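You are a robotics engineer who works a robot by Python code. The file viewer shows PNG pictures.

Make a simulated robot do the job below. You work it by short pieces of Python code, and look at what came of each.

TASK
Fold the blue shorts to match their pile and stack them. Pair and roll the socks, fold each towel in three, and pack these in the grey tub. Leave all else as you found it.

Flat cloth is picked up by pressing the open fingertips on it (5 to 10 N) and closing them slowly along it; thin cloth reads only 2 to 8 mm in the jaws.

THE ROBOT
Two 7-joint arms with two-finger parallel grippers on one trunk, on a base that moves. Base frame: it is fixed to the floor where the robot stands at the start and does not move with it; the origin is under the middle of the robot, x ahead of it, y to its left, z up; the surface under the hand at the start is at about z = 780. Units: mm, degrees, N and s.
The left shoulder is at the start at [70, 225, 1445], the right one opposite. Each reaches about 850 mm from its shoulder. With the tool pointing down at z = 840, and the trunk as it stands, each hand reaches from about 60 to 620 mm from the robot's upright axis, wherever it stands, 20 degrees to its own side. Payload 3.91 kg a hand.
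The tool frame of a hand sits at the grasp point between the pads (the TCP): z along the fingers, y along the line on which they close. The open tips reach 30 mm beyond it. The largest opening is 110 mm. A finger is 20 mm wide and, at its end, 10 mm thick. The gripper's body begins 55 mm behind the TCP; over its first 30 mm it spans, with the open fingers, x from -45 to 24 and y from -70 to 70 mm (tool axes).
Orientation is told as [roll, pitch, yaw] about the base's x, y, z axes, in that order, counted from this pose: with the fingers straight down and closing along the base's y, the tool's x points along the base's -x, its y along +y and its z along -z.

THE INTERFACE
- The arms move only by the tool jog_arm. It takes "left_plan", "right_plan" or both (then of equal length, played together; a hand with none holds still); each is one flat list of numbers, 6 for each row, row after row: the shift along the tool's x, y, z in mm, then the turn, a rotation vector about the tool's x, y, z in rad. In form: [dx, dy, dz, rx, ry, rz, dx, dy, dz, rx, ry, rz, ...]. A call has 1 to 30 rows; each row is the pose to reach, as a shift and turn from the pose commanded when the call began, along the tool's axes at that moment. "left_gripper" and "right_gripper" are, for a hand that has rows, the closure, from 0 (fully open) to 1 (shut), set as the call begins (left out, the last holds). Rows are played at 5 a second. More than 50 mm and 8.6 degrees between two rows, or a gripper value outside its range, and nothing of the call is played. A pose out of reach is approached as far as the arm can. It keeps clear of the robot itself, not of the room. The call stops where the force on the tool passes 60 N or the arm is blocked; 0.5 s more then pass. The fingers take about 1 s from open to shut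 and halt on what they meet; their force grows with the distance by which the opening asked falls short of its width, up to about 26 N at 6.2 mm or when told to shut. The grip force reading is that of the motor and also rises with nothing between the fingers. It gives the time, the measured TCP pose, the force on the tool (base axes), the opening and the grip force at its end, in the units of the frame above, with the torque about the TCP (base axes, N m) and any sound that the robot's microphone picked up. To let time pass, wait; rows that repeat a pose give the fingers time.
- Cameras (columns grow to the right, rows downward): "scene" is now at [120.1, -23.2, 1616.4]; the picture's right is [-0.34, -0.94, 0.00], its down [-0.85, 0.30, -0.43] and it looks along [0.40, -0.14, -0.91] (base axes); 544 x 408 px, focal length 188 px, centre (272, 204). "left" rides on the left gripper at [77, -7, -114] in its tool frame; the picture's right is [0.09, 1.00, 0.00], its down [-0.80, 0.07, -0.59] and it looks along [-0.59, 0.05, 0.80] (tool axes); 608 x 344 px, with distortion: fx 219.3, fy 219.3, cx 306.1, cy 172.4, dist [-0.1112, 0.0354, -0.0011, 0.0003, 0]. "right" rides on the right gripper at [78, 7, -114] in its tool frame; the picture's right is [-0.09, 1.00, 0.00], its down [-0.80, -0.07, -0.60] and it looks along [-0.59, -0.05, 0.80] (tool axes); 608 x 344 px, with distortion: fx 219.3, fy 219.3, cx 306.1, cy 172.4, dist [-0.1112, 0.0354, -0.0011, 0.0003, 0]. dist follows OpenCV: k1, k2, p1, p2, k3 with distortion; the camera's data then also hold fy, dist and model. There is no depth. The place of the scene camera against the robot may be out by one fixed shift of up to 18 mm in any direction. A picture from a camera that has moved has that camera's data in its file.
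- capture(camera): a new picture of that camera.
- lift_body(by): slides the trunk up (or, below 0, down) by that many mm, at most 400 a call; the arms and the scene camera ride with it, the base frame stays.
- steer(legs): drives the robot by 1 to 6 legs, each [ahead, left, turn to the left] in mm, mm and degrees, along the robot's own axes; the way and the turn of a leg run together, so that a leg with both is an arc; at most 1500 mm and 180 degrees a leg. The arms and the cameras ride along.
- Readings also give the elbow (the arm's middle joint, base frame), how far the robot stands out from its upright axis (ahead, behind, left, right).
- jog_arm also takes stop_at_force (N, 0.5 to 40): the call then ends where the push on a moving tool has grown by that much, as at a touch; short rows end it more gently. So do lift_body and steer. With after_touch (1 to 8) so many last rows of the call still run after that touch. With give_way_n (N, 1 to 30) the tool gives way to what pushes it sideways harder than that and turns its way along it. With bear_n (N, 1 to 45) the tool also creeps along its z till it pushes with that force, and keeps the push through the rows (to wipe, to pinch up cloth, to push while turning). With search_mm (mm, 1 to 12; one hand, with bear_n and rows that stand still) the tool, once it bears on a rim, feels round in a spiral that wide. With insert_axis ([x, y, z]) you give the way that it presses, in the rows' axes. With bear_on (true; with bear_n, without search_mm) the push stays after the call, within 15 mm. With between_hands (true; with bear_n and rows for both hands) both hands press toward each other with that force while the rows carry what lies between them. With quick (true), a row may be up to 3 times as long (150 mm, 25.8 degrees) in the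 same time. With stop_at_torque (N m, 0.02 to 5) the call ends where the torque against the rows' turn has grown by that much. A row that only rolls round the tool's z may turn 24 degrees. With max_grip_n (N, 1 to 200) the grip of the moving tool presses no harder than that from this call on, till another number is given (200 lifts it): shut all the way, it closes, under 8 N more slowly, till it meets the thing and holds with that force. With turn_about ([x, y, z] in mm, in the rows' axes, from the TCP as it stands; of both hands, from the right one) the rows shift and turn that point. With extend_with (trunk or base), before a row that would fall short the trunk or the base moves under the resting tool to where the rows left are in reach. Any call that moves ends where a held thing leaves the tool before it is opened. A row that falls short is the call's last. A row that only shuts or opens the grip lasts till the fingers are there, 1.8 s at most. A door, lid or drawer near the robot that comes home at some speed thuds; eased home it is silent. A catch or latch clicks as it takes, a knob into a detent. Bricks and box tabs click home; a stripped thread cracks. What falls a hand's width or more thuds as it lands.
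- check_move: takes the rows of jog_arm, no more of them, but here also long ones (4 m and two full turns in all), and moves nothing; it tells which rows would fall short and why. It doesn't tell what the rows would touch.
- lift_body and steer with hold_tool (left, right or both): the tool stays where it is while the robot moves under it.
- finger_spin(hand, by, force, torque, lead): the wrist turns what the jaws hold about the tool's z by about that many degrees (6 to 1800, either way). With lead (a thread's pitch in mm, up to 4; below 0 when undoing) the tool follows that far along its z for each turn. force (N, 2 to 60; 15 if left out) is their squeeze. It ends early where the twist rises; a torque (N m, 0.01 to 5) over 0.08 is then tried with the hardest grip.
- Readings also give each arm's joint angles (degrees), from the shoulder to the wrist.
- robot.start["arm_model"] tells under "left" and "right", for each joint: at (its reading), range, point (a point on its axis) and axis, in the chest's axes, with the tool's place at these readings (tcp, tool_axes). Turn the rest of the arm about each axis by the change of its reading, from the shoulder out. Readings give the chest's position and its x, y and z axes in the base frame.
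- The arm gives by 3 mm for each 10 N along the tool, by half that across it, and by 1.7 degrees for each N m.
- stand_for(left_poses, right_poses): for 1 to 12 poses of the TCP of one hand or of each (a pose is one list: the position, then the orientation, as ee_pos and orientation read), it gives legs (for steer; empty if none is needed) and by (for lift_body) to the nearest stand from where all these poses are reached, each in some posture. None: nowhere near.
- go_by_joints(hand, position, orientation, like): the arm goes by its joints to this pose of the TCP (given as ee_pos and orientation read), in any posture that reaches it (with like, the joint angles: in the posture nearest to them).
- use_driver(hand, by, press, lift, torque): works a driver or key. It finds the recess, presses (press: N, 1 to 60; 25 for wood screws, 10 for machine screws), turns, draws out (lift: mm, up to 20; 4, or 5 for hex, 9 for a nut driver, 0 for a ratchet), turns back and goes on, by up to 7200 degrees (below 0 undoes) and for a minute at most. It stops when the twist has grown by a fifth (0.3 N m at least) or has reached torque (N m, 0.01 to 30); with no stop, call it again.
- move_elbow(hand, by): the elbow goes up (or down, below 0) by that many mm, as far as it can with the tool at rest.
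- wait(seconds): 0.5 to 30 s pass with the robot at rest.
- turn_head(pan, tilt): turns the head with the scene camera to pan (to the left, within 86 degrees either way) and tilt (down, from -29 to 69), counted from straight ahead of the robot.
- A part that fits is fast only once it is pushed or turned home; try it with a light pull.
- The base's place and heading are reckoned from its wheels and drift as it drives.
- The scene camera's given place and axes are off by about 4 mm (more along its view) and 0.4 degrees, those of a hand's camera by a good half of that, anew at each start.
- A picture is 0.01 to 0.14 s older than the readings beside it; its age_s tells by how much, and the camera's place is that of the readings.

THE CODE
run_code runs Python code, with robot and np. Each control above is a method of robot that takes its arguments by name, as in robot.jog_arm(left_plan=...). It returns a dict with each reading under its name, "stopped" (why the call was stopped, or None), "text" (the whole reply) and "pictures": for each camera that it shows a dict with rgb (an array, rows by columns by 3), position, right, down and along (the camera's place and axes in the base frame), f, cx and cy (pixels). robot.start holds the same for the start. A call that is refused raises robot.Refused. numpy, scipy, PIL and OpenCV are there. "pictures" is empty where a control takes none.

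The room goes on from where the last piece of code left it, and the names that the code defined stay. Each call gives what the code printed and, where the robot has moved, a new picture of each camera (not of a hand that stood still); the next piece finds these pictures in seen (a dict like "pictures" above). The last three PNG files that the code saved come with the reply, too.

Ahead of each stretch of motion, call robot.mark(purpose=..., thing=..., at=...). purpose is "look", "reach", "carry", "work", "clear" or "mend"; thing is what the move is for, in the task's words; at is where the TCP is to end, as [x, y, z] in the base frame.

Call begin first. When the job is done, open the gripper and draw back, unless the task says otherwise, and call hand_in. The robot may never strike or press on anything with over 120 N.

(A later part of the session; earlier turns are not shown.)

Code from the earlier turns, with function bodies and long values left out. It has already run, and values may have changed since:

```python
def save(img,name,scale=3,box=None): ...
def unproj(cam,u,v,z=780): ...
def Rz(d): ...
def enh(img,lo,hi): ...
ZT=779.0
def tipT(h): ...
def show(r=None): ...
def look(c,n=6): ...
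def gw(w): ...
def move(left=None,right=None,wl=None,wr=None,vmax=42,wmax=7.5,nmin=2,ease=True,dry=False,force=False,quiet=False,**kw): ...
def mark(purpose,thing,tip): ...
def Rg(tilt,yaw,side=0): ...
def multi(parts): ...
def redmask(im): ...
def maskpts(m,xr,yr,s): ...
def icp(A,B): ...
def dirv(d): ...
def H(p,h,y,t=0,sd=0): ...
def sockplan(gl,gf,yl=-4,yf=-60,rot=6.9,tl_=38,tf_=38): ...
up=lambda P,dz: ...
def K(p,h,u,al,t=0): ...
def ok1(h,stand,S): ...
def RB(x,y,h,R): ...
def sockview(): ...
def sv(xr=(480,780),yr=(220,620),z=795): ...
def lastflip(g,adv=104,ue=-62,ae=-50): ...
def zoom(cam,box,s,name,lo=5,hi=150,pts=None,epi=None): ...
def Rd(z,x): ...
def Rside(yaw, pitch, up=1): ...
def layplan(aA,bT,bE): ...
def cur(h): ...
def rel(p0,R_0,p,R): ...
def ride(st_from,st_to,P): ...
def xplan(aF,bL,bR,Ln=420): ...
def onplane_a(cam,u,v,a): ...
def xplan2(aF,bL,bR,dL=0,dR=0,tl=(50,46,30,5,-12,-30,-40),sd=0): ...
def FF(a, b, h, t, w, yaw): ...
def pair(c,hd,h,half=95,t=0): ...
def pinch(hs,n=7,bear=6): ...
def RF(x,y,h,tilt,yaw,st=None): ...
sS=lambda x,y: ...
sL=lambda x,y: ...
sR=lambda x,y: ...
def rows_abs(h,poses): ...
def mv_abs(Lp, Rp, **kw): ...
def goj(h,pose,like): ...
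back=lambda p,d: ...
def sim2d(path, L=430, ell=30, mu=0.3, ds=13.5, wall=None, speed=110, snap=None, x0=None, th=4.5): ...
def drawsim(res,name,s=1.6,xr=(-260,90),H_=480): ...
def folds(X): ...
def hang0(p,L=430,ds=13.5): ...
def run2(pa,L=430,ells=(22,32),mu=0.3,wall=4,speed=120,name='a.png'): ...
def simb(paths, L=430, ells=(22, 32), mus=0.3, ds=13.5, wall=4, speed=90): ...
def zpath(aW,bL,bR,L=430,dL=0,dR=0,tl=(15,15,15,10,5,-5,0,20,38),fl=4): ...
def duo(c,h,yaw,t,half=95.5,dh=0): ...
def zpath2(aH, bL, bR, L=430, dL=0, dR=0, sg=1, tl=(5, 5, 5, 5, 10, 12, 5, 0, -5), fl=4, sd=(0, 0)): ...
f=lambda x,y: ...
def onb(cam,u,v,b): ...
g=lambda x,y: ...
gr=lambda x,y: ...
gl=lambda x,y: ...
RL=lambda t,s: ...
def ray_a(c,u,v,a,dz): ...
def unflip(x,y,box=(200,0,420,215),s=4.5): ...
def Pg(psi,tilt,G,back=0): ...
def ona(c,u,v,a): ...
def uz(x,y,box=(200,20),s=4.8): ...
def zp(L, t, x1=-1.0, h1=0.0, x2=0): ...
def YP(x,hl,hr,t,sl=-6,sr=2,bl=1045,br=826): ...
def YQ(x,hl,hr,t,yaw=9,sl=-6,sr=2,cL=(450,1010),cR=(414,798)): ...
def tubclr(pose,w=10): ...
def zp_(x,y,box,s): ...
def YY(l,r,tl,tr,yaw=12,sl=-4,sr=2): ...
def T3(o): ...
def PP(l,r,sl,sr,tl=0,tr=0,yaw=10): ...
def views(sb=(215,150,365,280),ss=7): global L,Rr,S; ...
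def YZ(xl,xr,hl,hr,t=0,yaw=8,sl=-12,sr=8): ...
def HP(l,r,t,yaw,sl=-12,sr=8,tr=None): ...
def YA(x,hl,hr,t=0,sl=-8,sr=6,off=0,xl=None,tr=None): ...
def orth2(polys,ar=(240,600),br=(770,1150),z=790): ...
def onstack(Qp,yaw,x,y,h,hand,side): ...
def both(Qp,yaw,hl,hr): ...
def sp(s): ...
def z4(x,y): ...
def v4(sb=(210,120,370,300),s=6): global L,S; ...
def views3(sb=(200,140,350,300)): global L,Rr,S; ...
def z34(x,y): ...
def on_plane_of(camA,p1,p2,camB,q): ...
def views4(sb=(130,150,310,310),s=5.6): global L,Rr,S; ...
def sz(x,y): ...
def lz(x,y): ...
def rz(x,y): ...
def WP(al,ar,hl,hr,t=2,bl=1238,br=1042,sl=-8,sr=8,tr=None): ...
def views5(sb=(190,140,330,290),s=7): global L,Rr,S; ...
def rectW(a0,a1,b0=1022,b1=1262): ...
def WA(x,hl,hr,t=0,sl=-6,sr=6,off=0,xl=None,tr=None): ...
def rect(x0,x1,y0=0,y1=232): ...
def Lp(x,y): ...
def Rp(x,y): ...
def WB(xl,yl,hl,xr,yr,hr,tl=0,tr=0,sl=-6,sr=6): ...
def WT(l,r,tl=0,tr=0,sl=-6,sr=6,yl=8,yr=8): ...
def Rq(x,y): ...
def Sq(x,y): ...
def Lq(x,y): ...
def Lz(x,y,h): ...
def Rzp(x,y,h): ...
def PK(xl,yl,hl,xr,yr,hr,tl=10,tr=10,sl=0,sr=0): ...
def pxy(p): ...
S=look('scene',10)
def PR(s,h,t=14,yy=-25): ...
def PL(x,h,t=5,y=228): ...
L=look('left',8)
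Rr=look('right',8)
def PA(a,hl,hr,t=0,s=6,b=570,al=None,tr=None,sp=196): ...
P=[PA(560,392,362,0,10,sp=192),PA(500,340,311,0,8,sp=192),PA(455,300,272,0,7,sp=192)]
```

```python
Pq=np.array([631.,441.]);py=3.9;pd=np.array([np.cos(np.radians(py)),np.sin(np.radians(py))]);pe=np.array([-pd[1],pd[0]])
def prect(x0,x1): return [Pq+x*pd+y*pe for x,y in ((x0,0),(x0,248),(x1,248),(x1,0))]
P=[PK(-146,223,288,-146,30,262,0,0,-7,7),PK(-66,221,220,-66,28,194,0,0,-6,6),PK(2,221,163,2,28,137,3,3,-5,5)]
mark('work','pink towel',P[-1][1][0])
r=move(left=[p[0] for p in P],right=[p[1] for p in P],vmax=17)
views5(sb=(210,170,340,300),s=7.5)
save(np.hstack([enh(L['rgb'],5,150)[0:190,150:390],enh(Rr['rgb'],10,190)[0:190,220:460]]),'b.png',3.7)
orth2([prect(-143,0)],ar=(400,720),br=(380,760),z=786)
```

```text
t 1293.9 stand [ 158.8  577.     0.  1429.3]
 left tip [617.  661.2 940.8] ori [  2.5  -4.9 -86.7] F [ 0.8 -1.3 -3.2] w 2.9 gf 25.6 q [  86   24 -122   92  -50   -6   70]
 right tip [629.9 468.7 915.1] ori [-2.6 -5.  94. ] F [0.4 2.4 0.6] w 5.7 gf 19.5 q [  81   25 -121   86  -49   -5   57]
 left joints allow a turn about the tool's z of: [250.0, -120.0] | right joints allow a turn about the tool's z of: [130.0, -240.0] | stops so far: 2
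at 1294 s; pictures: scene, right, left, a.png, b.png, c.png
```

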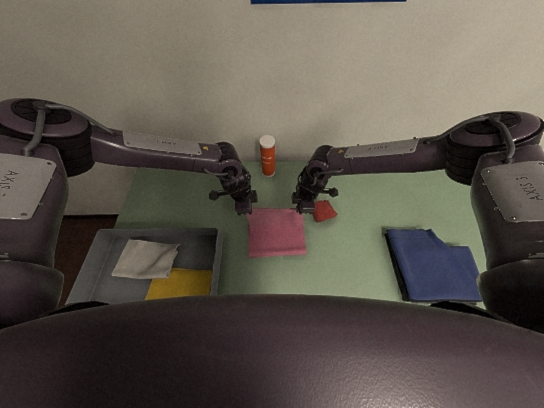

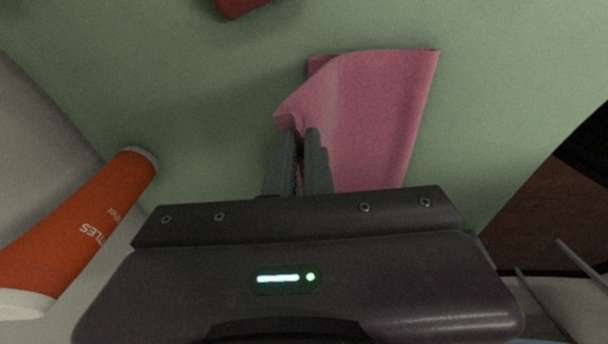

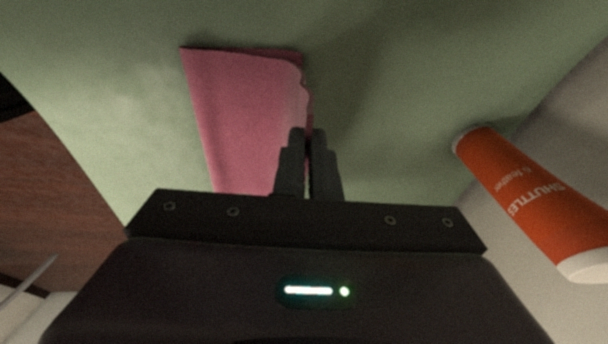

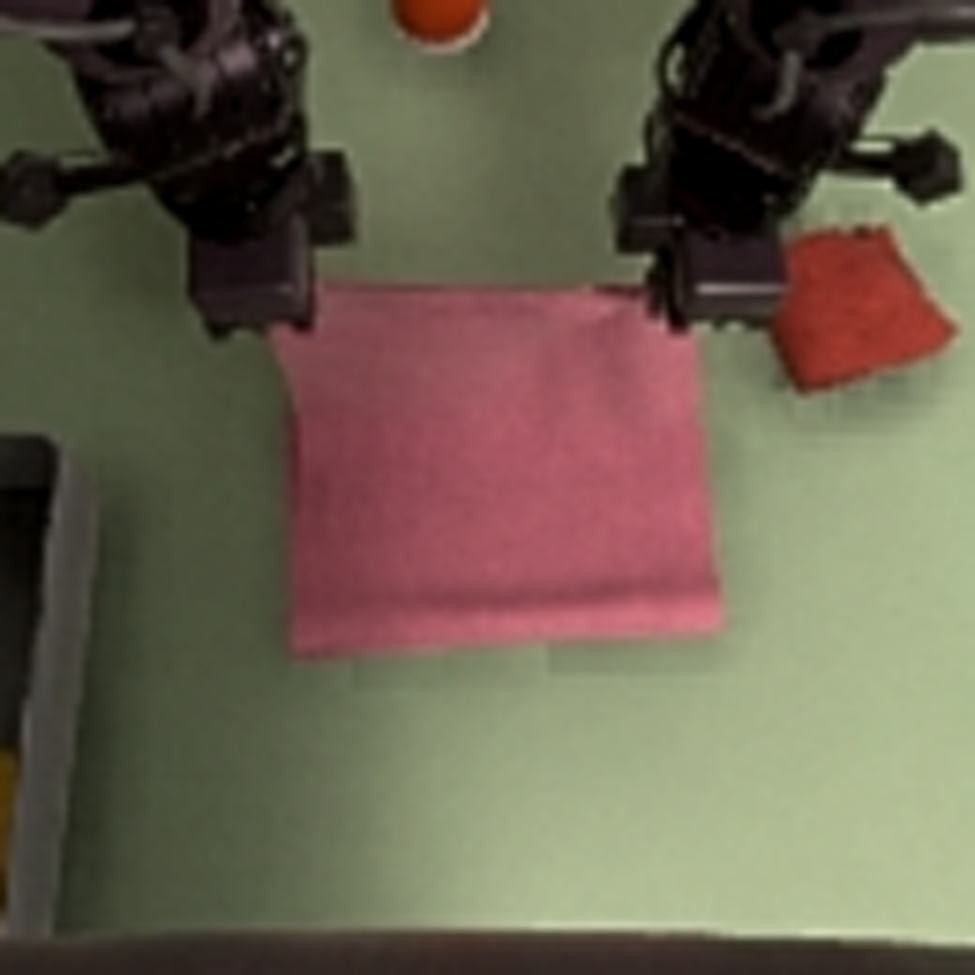

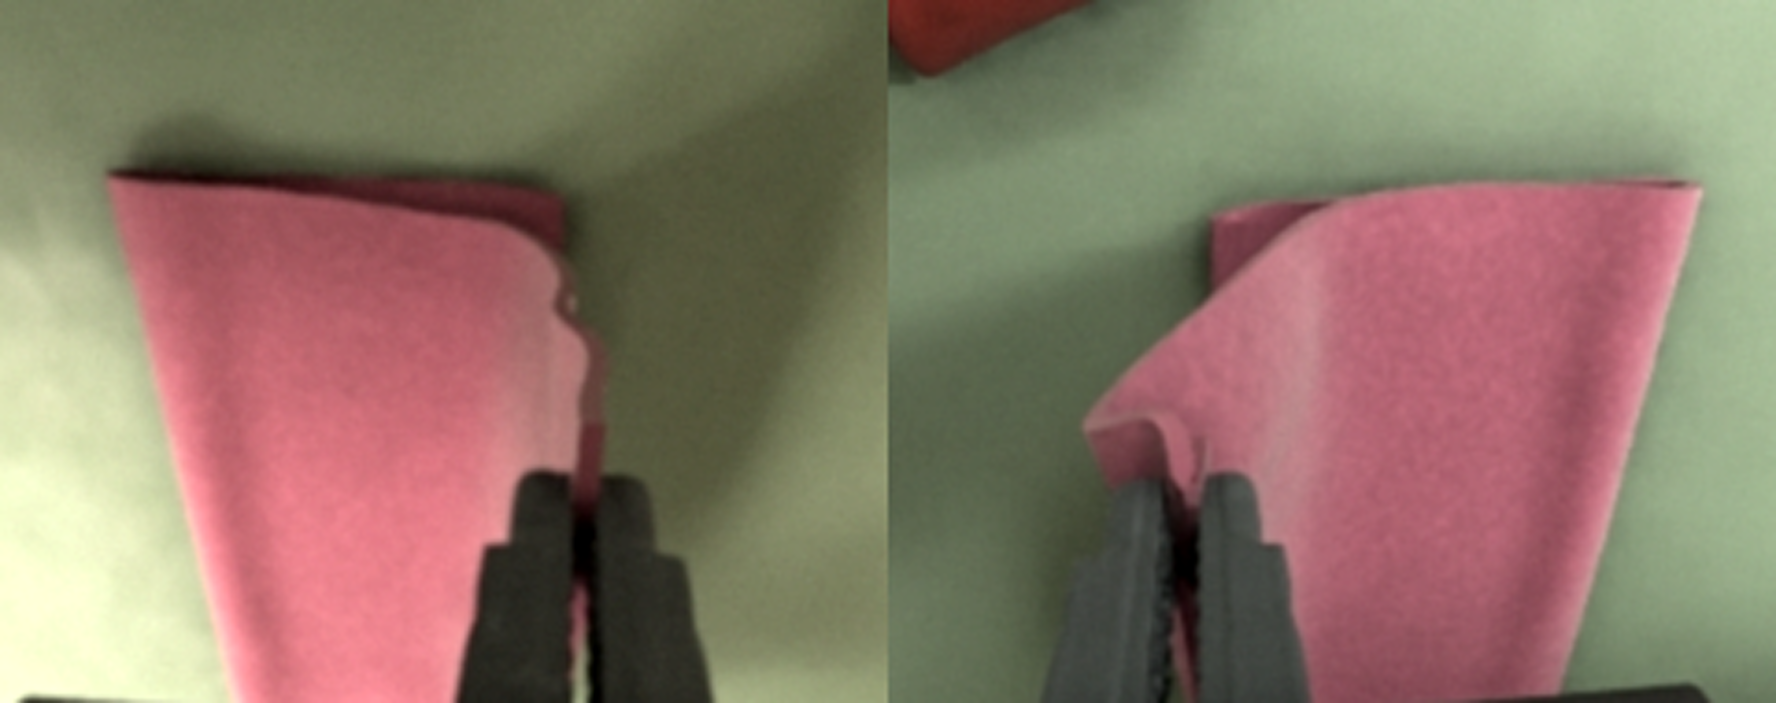

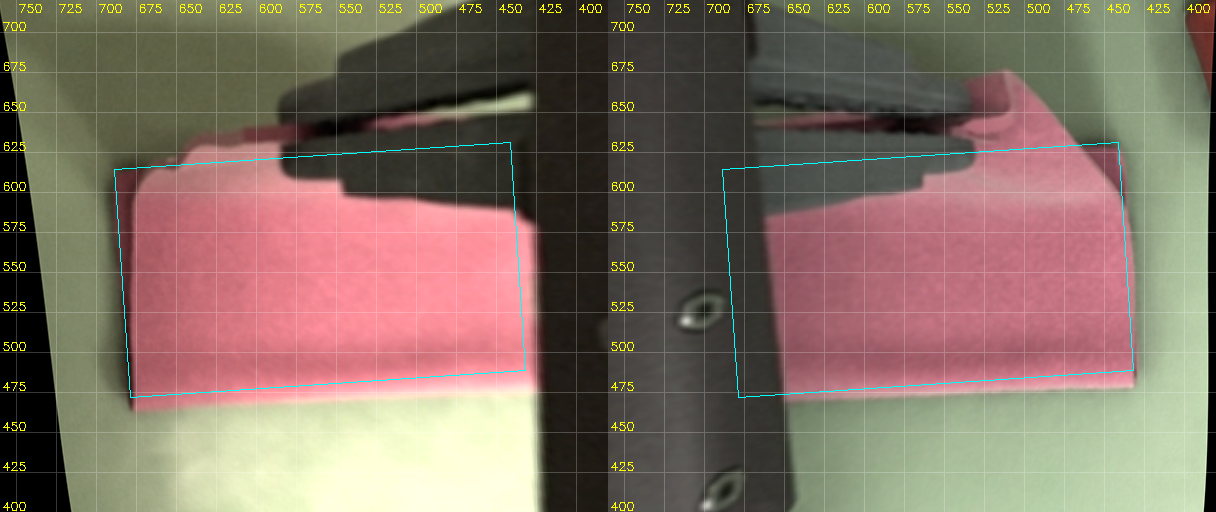

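```python
P=[PK(4,225,138,4,32,110,3,3,-5,5),PK(-40,225,124,-32,32,100,2,2,-5,5),PK(-82,224,100,-66,31,80,0,0,-4,4)]
r=move(left=[p[0] for p in P],right=[p[1] for p in P],vmax=15)
views5(sb=(210,170,340,300),s=7.5)
save(np.hstack([enh(L['rgb'],5,150)[0:190,190:430],enh(Rr['rgb'],10,190)[0:190,180:420]]),'b.png',3.7)
orth2([prect(-150,0)],ar=(400,720),br=(380,760),z=788)
```

```text
t 1296.5 stand [ 158.8  577.     0.  1430.5]
 left tip [534.8 658.9 878.8] ori [  0.3  -3.8 -85.7] F [ 0.2 -0.8 -2.4] w 2.9 gf 26.0 q [  77   23 -126   95  -46  -15   74]
 right tip [563.4 467.2 858.6] ori [-0.4 -3.9 94.2] F [ 2.1  0.3 -0.8] w 5.7 gf 19.7 q [  74   24 -124   88  -45  -12   58]
 left joints allow a turn about the tool's z of: [260.0, -300.0] | right joints allow a turn about the tool's z of: [290.0, -240.0] | stops so far: 2
at 1297 s; pictures: scene, right, left, a.png, b.png, c.png
```

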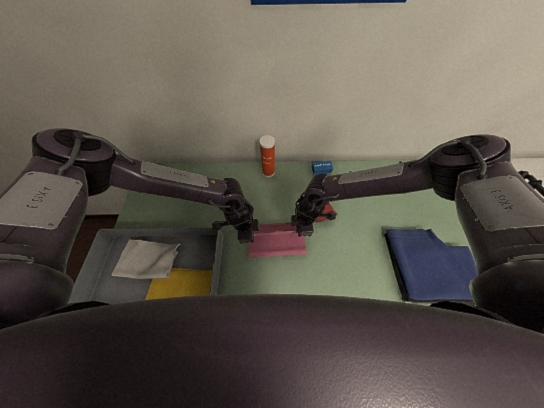

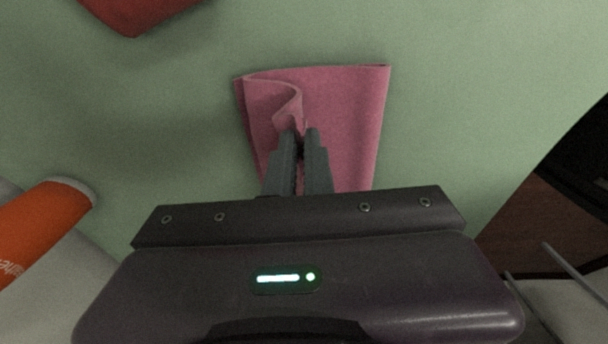

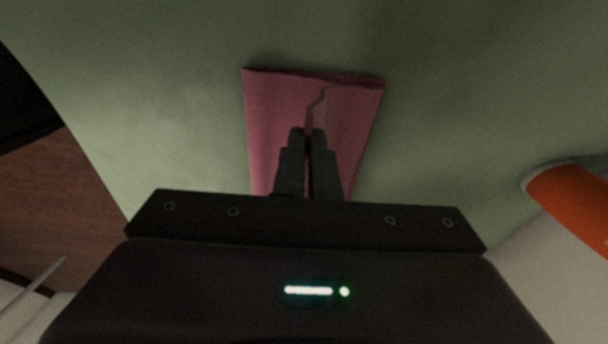

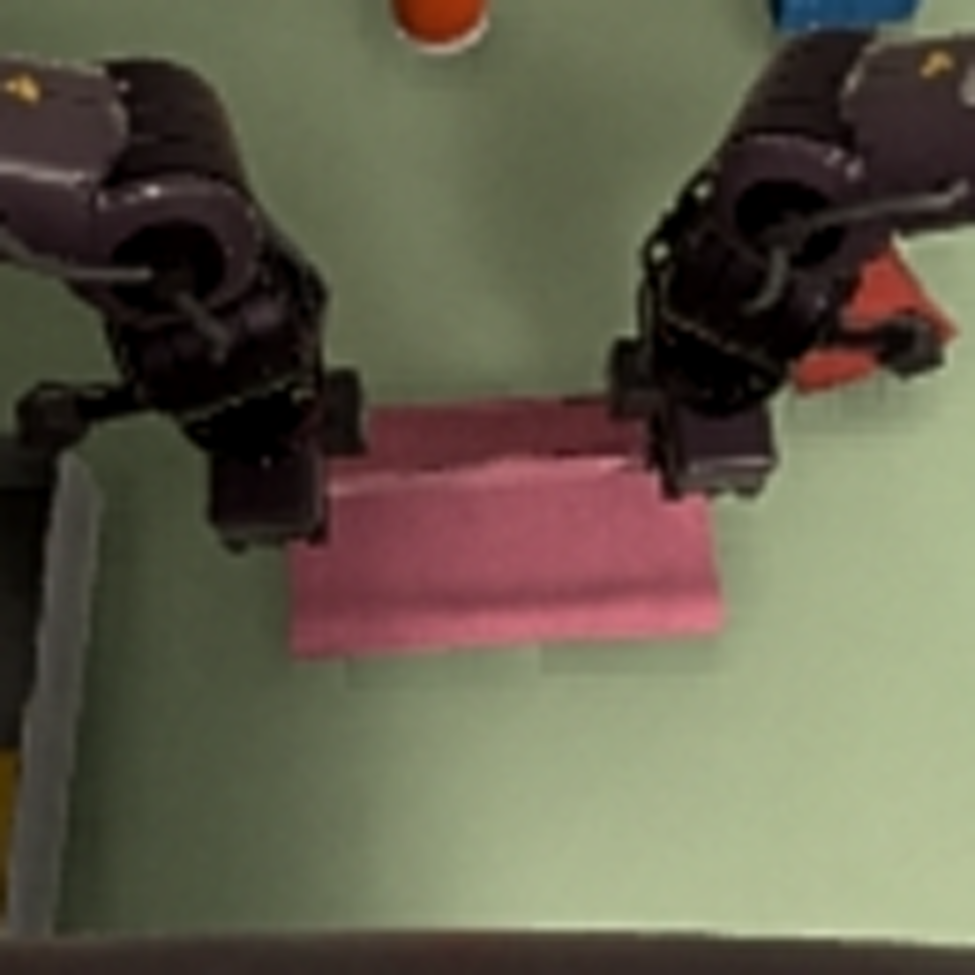

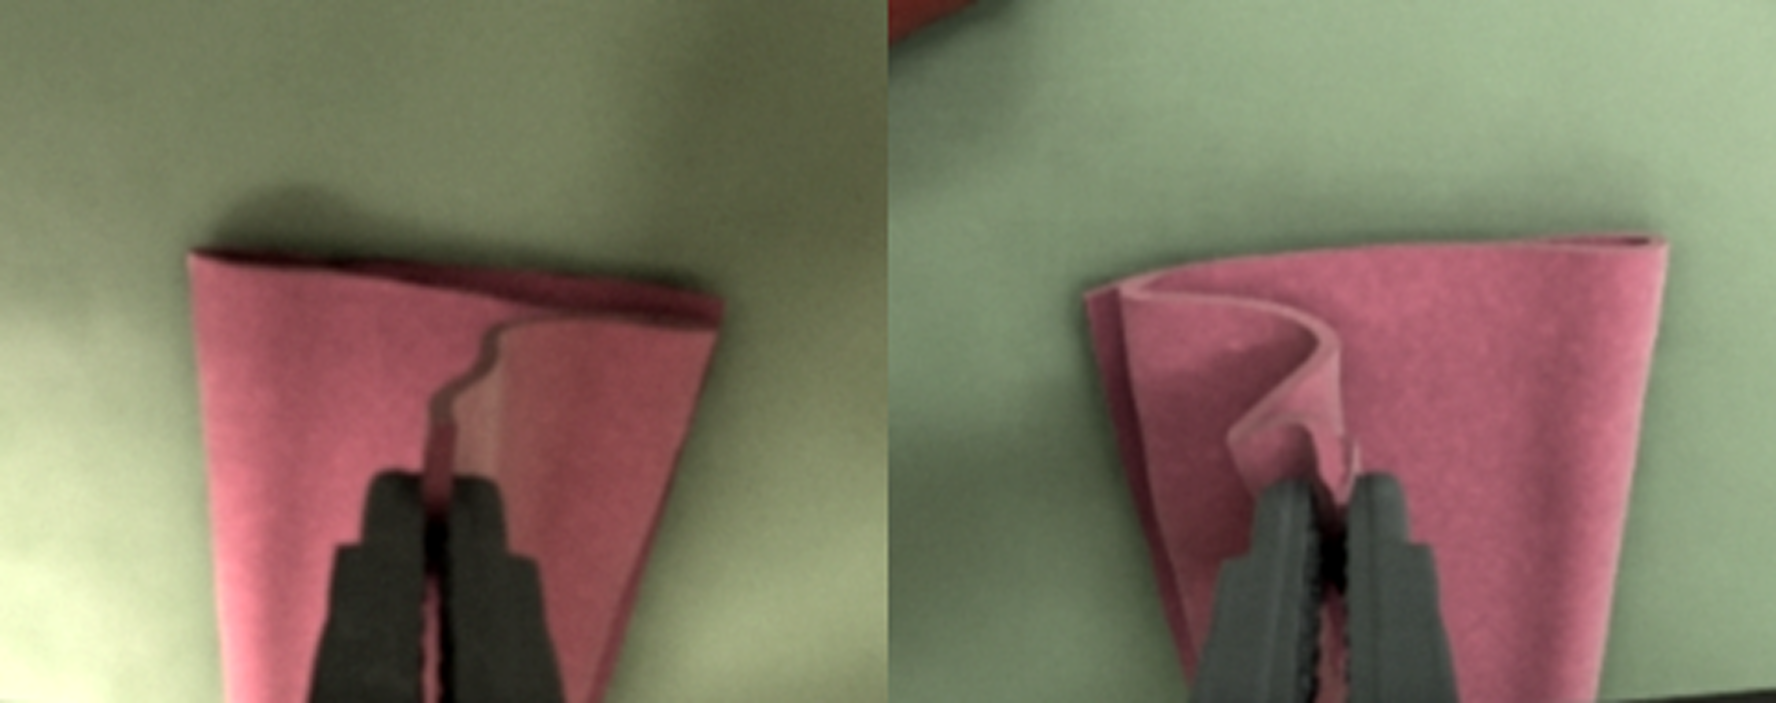

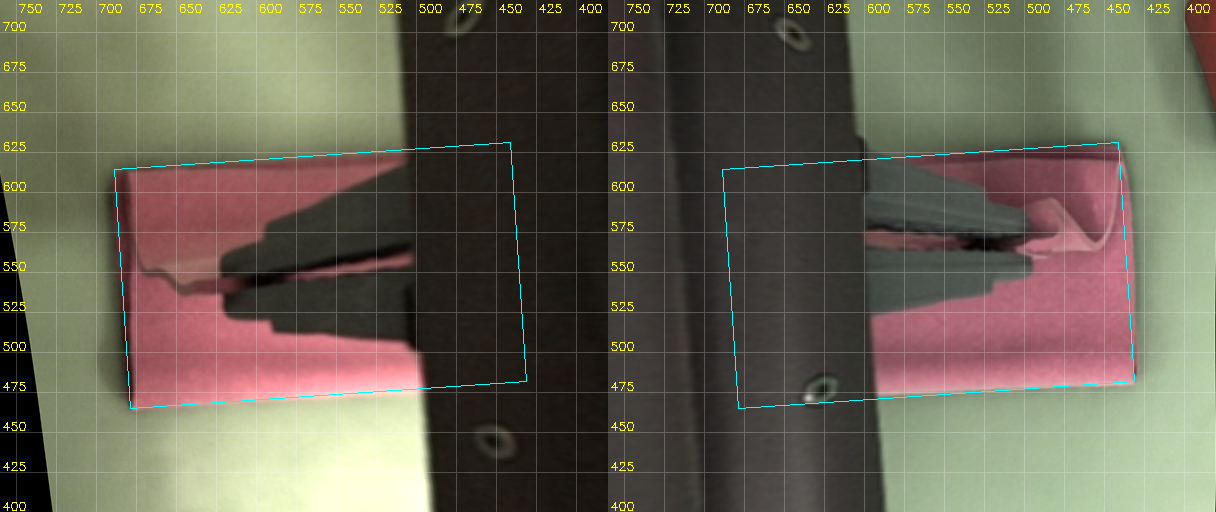

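```python
P=[PK(-118,225,66,-104,32,56,4,4,-3,3),PK(-137,225,30,-124,31,30,10,10,-2,2)]
r=move(left=[p[0] for p in P],right=[p[1] for p in P],vmax=14)
views5(sb=(210,190,340,290),s=7.5)
save(np.hstack([enh(L['rgb'],5,150)[40:200,240:480],enh(Rr['rgb'],10,190)[40:200,130:370]]),'b.png',3.7)
orth2([prect(-150,0)],ar=(400,720),br=(380,760),z=790)
```

```text
t 1298.9 stand [ 158.8  577.     0.  1430.7]
 left tip [478.9 656.7 809.2] ori [ 10.   -1.9 -86.8] F [ 1.  -1.8 -1.4] w 2.9 gf 26.1 q [  62   21 -127   94  -37  -38   69]
 right tip [504.9 464.1 809.4] ori [-9.6 -2.2 94.3] F [ 2.9  0.2 -0.8] w 5.7 gf 19.1 q [  62   28 -125   93  -33  -33   53]
 left joints allow a turn about the tool's z of: [260.0, -270.0] | right joints allow a turn about the tool's z of: [280.0, -240.0] | stops so far: 2
at 1299 s; pictures: scene, right, left, a.png, b.png, c.png
```

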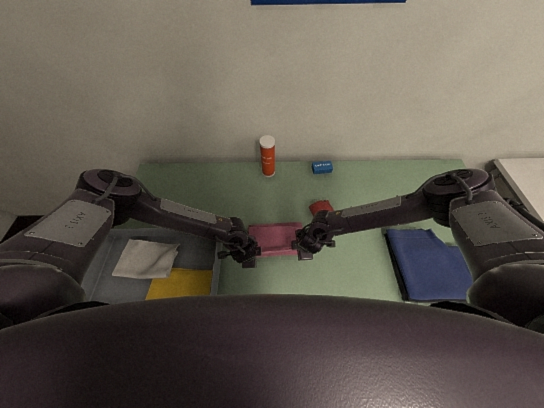

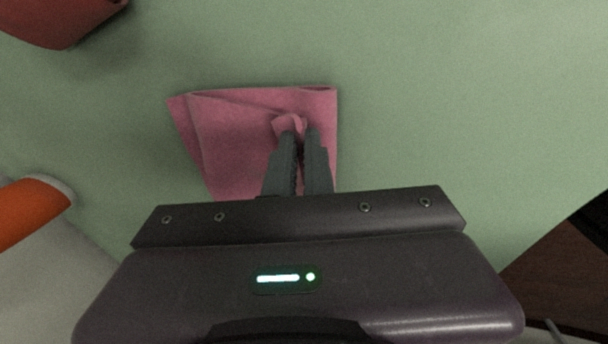

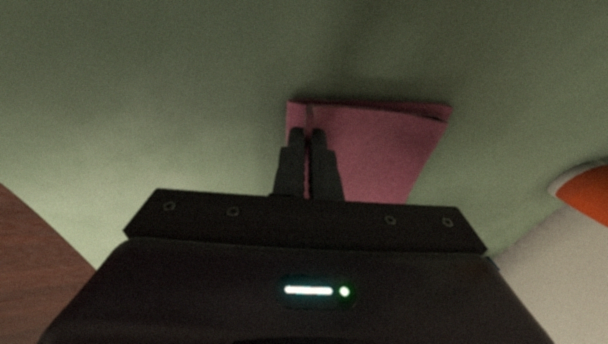

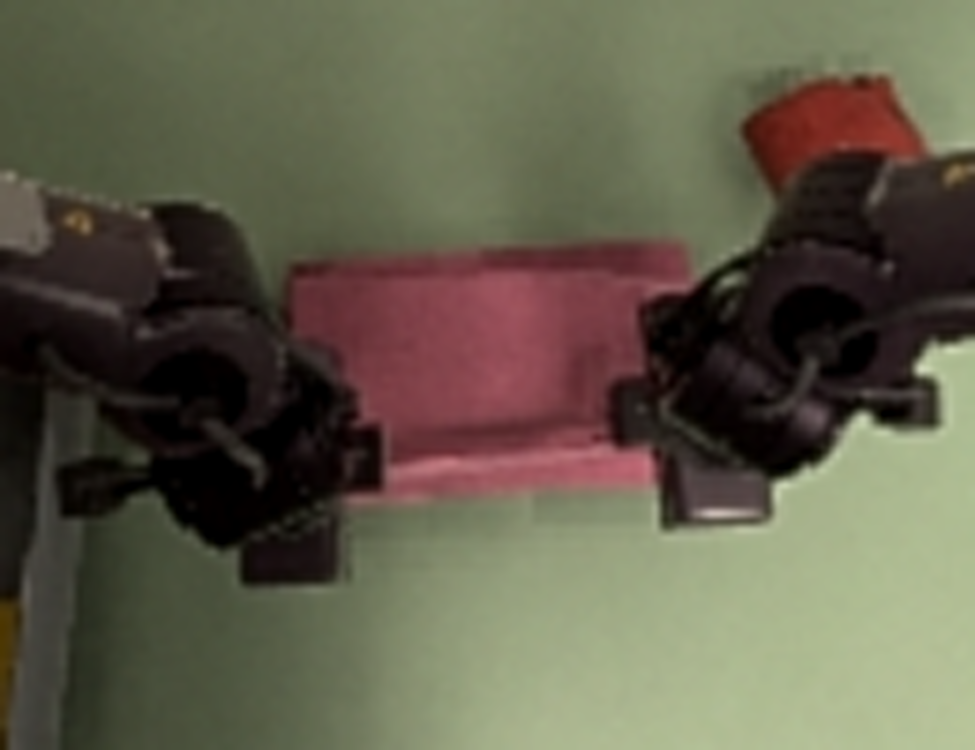

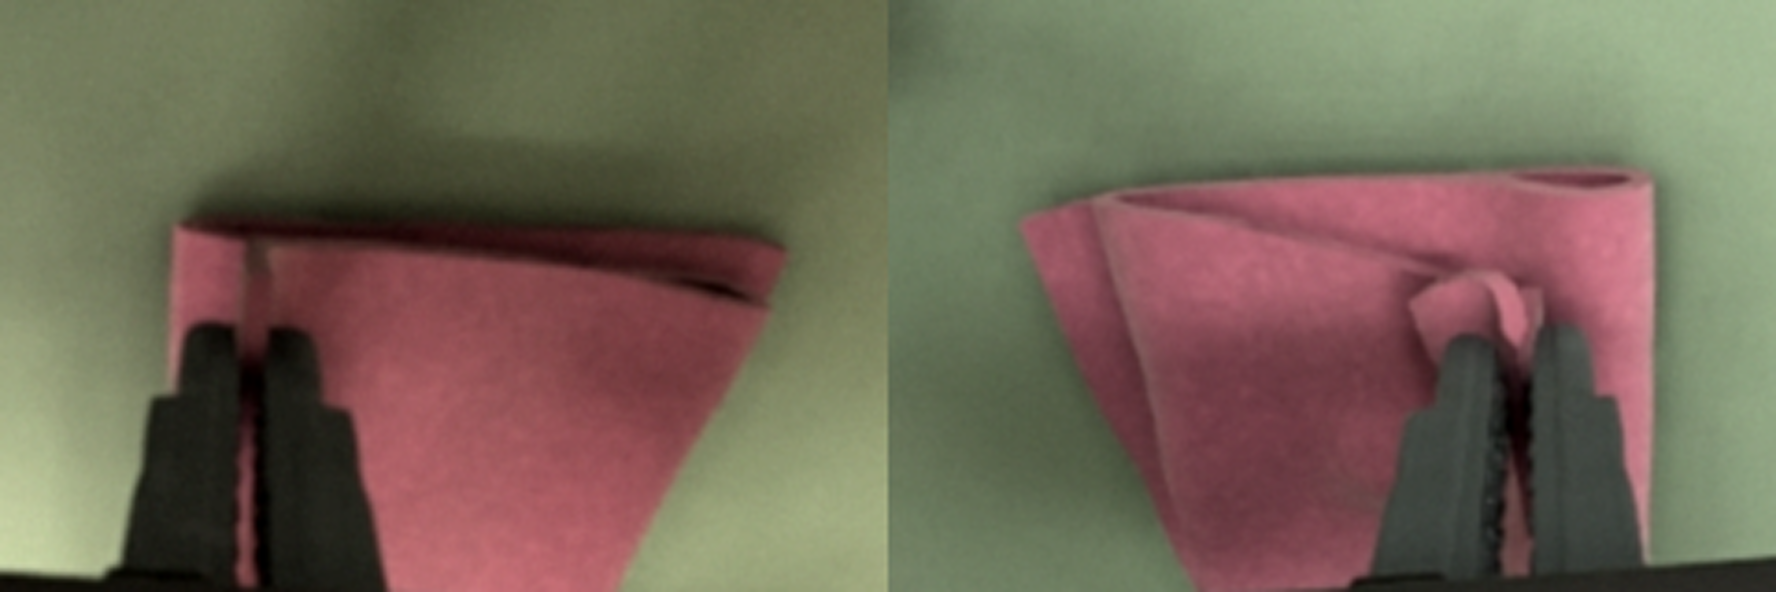

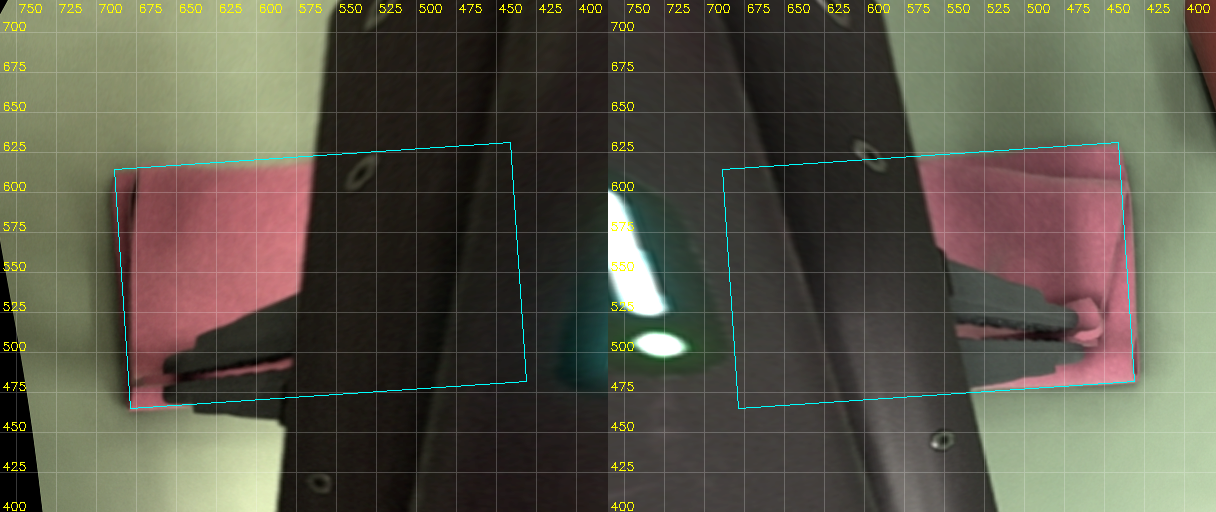

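```python
p=PK(-137,224,22,-120,28,22,10,6,0,0)
r=move(left=[p[0]],right=[p[1]],vmax=8,quiet=True)
r=move(left=[PK(-137,223,20,0,0,0,11)[0]],right=[PK(0,0,0,-120,26,18,6,6)[1]],wl=34,wr=22,vmax=2,quiet=True)
P=[PK(-137,222,22,-152,22,16,12,6),PK(-137,220,36,-150,26,42,12,10)]
r=move(left=[p[0] for p in P],right=[p[1] for p in P],vmax=10)
views5(sb=(210,190,340,290),s=7.5)
save(np.hstack([enh(L['rgb'],5,150)[40:200,240:480],enh(Rr['rgb'],10,190)[40:200,130:370]]),'b.png',3.7)
orth2([prect(-150,0)],ar=(400,720),br=(380,760),z=790)
```

```text
t 1303.4 stand [ 158.8  577.     0.  1430.8]
 left tip [479.8 651.9 814.1] ori [ 12.   -0.2 -86.4] F [ 2.1 -1.3 -1.4] w 33.9 gf 0.1 q [  61   20 -126   94  -40  -42   71]
 right tip [479.7 456.3 820.8] ori [-10.    0.2  93.8] F [ 3.8 -0.7 -2.6] w 21.8 gf 0.2 q [  62   29 -125   98  -37  -39   56]
 left joints allow a turn about the tool's z of: [260.0, -270.0] | right joints allow a turn about the tool's z of: [280.0, -240.0] | stops so far: 2
at 1303 s; pictures: scene, right, left, a.png, b.png, c.png
```

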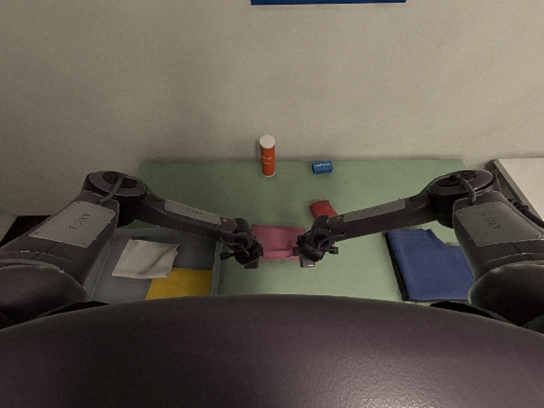

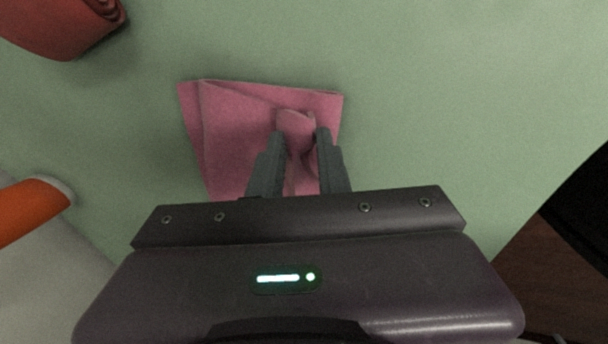

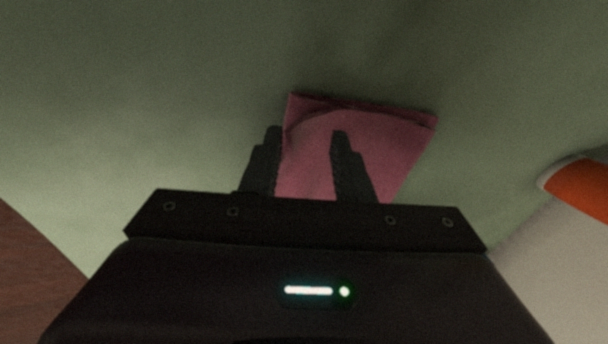

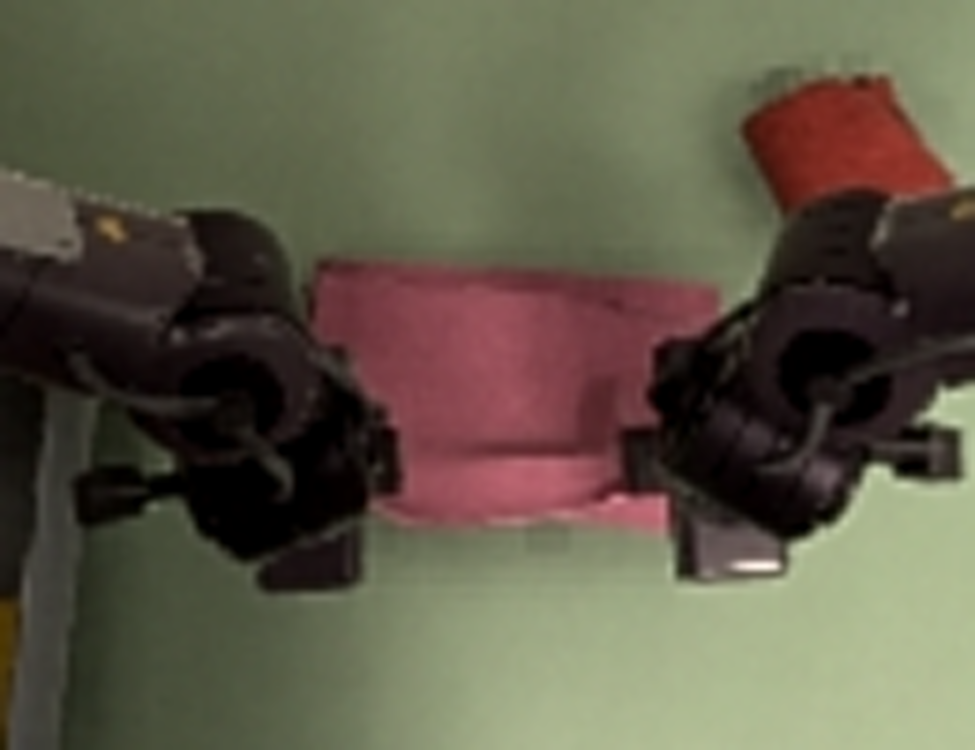

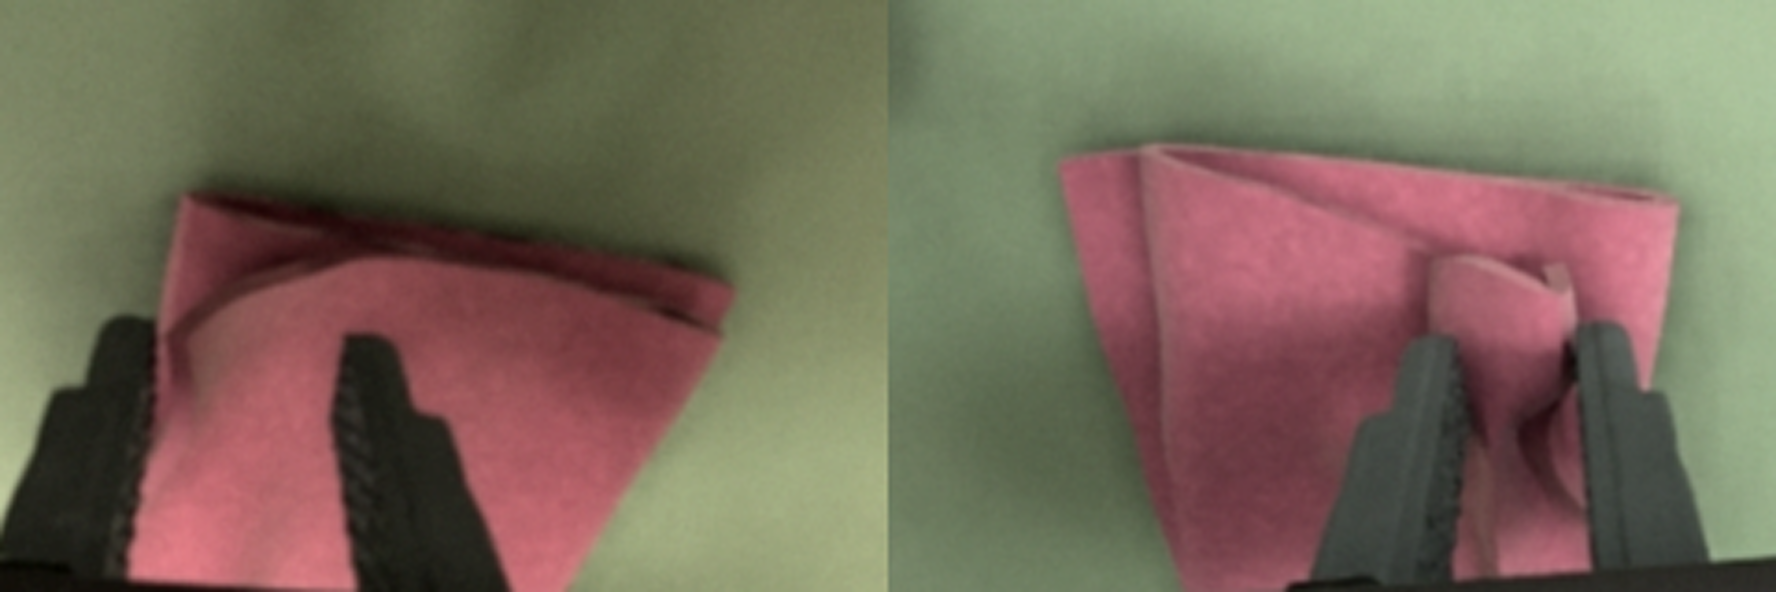

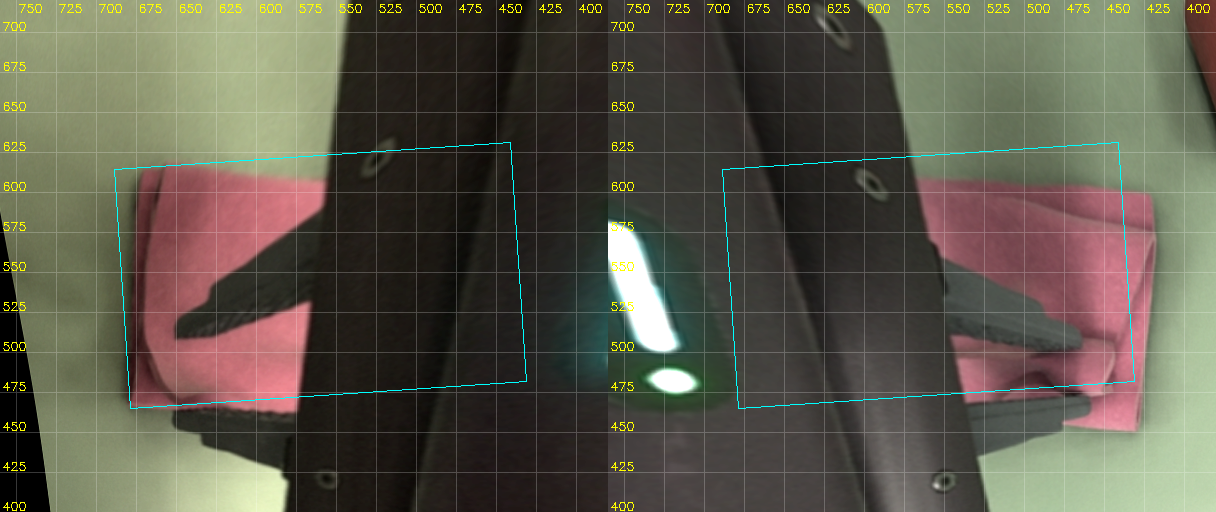

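```python
zoom(Rr,(255,85,355,200),9,'a.png',10,170)
zoom(L,(265,80,385,200),8,'b.png',5,120)
```

```text
at 1303 s; pictures: a.png, b.png
```

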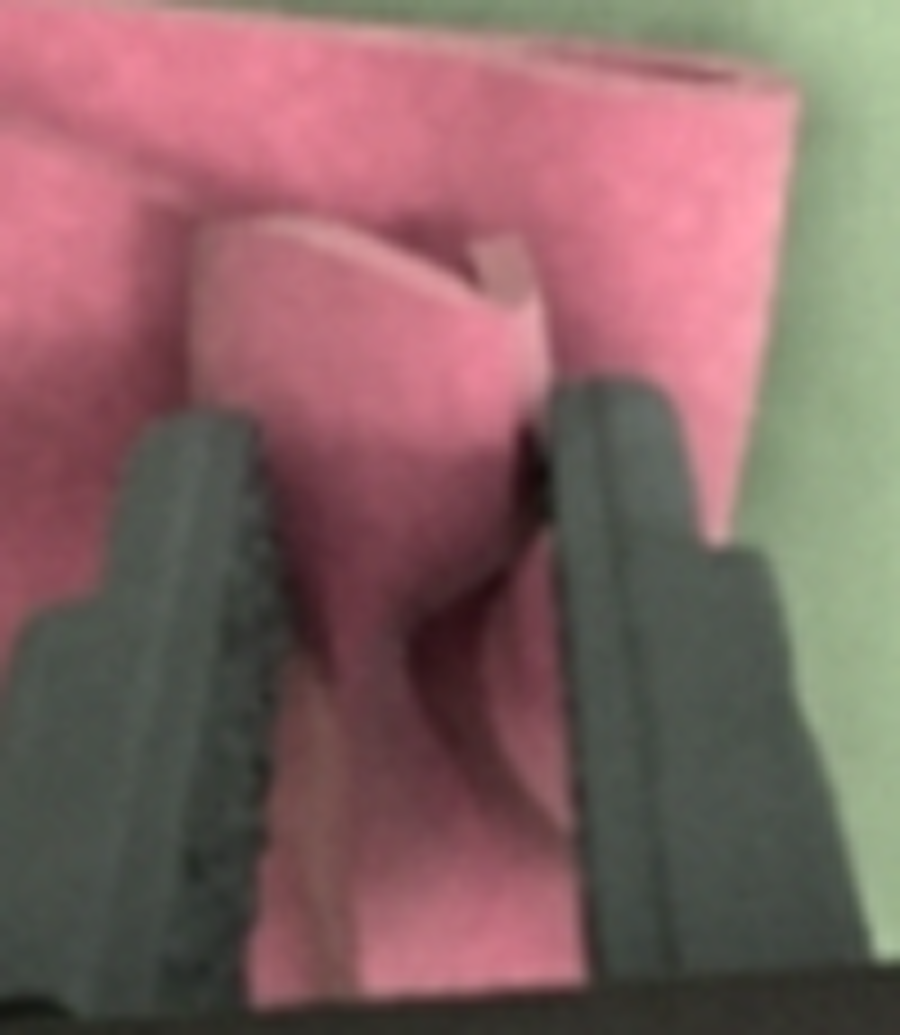

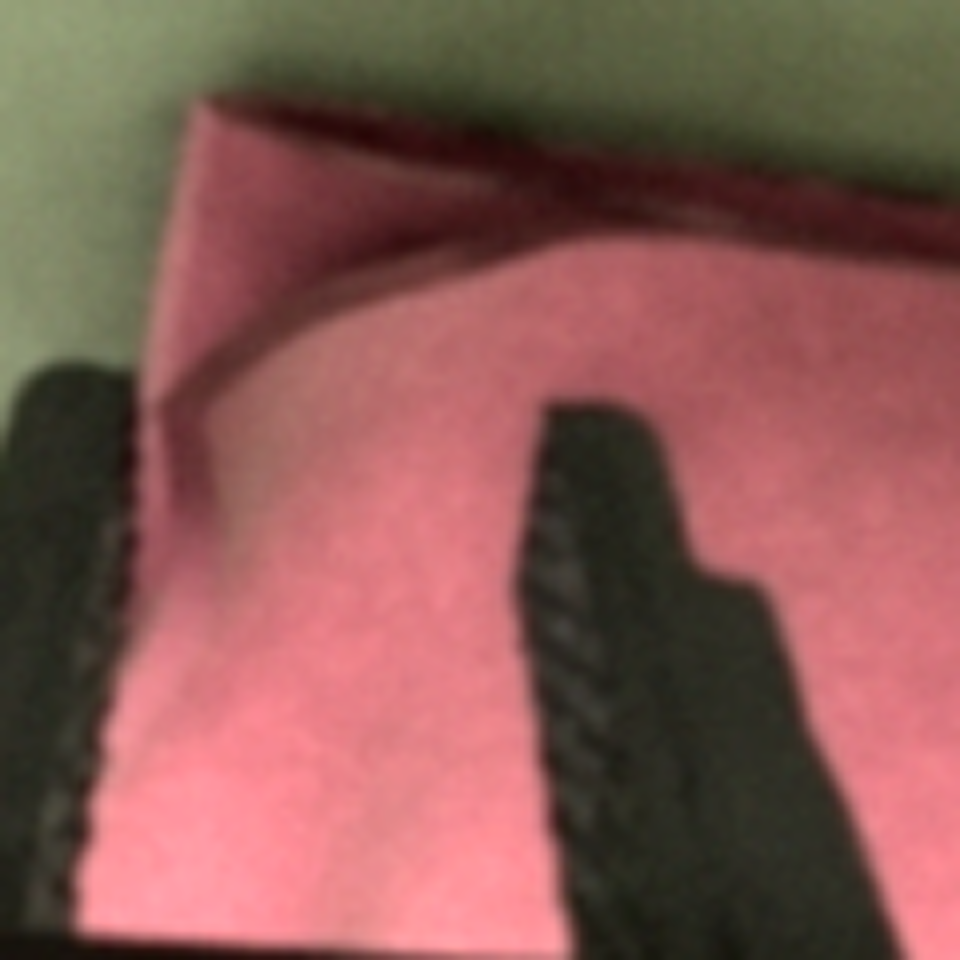

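```python
Pq=np.array([451.,430.]);py=-3.6;pd=np.array([np.cos(np.radians(py)),np.sin(np.radians(py))]);pe=np.array([-pd[1],pd[0]])
def Rz9(x,y,h): return pxy(unproj(Rr,255+x/9-.5,85+y/9-.5,ZT+h))
for n,x,y,hs in (('farb0',190,240,(18,24)),('farb1',190,400,(18,24)),('hook',535,310,(22,28)),('tip',470,245,(10,14)),('notch',410,640,(18,24)),('hem',570,830,(14,18)),('foldR',798,95,(6,9)),('fold2',725,540,(6,9)),('ridge',350,900,(20,26))):
    print(n,[Rz9(x,y,h) for h in hs])
def Lz8(x,y,h): return pxy(unproj(L,265+x/8-.5,80+y/8-.5,ZT+h))
for n,x,y,hs in (('foldL',200,100,(6,9)),('fold2',140,380,(6,9)),('corner',160,410,(22,30)),('hem',80,850,(16,22))):
    print(n,[Lz8(x,y,h) for h in hs])
print(pxy(tipT('left')),pxy(tipT('right')))
zoom(S,(245,218,310,268),15,'a.png',10,190)
```

```text
farb0 [array([53.1, 16.6]), array([51.3, 14.2])]
farb1 [array([53.9, 32.9]), array([52. , 29.9])]
hook [array([20.4, 18.5]), array([19.7, 15.9])]
tip [array([28.3, 17.8]), array([27.7, 16.2])]
notch [array([31.8, 57.5]), array([30.7, 53.5])]
hem [array([14. , 82.5]), array([13.8, 79.4])]
foldR [array([-0.4,  2.2]), array([-0.4,  1.3])]
fold2 [array([ 1.2, 48.5]), array([ 1.2, 46.8])]
ridge [array([37.6, 91.8]), array([36.3, 86.5])]
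foldL [array([  1.4, 249.1]), array([  0.8, 249.9])]
fold2 [array([2.000e-01, 2.192e+02]), array([ -0.4, 220.6])]
corner [array([ -0.5, 223.6]), array([ -2.1, 227.4])]
hem [array([  0.2, 163.5]), array([ -1. , 168.5])]
[ 14.8 223.2] [27.  28.1]
at 1303 s; pictures: a.png
```

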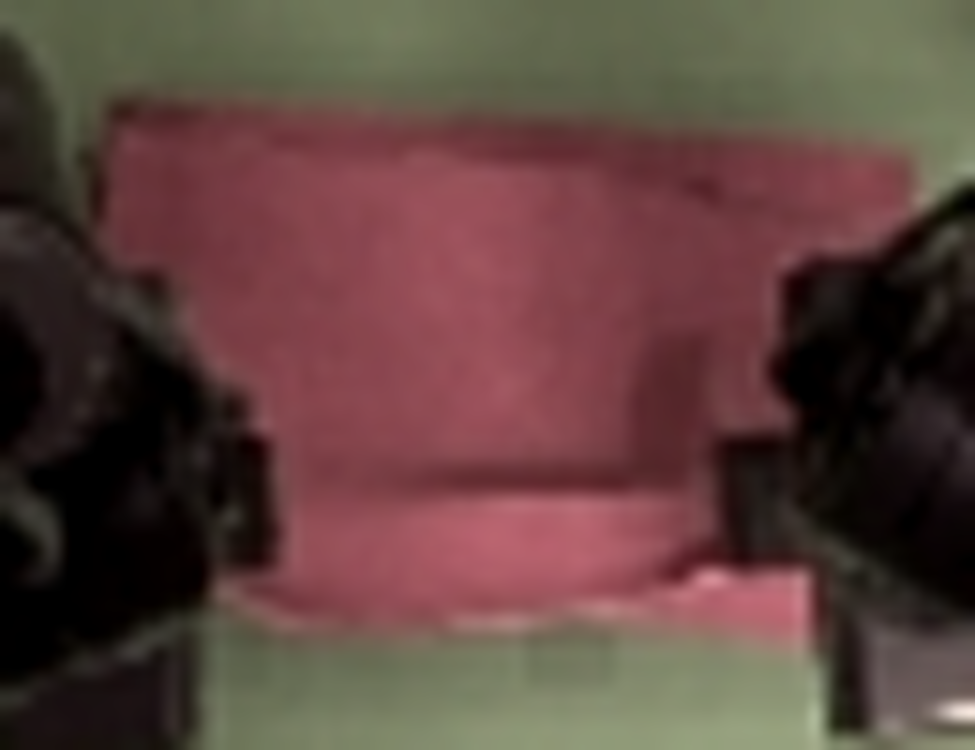

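```python
def spread(w,hn,hf=11.8,F=(63,42),yy=12,dz=0):
    t=np.degrees(np.arcsin((hf-hn)/(w+10.)))
    ax=Rz(py+yy)@np.array([np.cos(np.radians(t)),0,np.sin(np.radians(t))])
    f=np.r_[Pq+F[0]*pd+F[1]*pe,ZT+hf+dz]
    return (list(f-(w/2+5)*ax),Rz(py+yy)@Rg(t,90,0))
mark('work','pink towel',spread(14,19)[0])
r=move(right=[spread(14,19,dz=26)],wr=14,vmax=20,quiet=True)
r=move(right=[spread(14,19)],vmax=9)
Rr=look('right',6);ims=[enh(Rr['rgb'],10,170)[70:200,220:400]]
for w,hn in ((26,17.5),(38,15.5),(50,14),(62,13)):
    r=move(right=[spread(w,hn)],wr=w,nmin=1,vmax=30,ease=False,quiet=True);print(w,tipT('right').round(0))
show(r)
Rr=look('right',6);ims.append(enh(Rr['rgb'],10,170)[70:200,220:400])
save(np.hstack(ims),'a.png',4.8)
```

```text
t 1306.8 stand [ 158.8  577.     0.  1430.9]
 left tip [479.4 651.6 814.8] ori [ 12.1  -0.2 -86.4] F [ 2.3 -2.  -2. ] w 33.9 gf 0.0 q [  61   20 -126   94  -40  -42   71]
 right tip [506.6 466.1 796.1] ori [17.5 -0.1 98.3] F [ 2.1 -2.5 10.5] w 14.3 gf 1.1 q [  60   12 -118   62  -59    1   46]
 right joints allow a turn about the tool's z of: [290.0, -230.0] | stops so far: 2
26 [499. 466. 793.]
38 [493. 465. 793.]
50 [485. 463. 791.]
62 [481. 462. 792.]
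t 1310.6 stand [ 158.8  577.     0.  1429.8]
 left tip [479.4 651.3 814.8] ori [ 12.   -0.2 -86.4] F [-1.  -2.9 -1.3] w 33.9 gf 0.0 q [  61   20 -125   94  -40  -42   71]
 right tip [481.4 462.1 791.6] ori [ 0.6  0.  98.3] F [4.2 0.1 0.8] w 61.6 gf 0.1 q [  60   23 -122   86  -44  -24   52]
 right joints allow a turn about the tool's z of: [290.0, -240.0] | stops so far: 2
at 1311 s; pictures: scene, right, a.png
```

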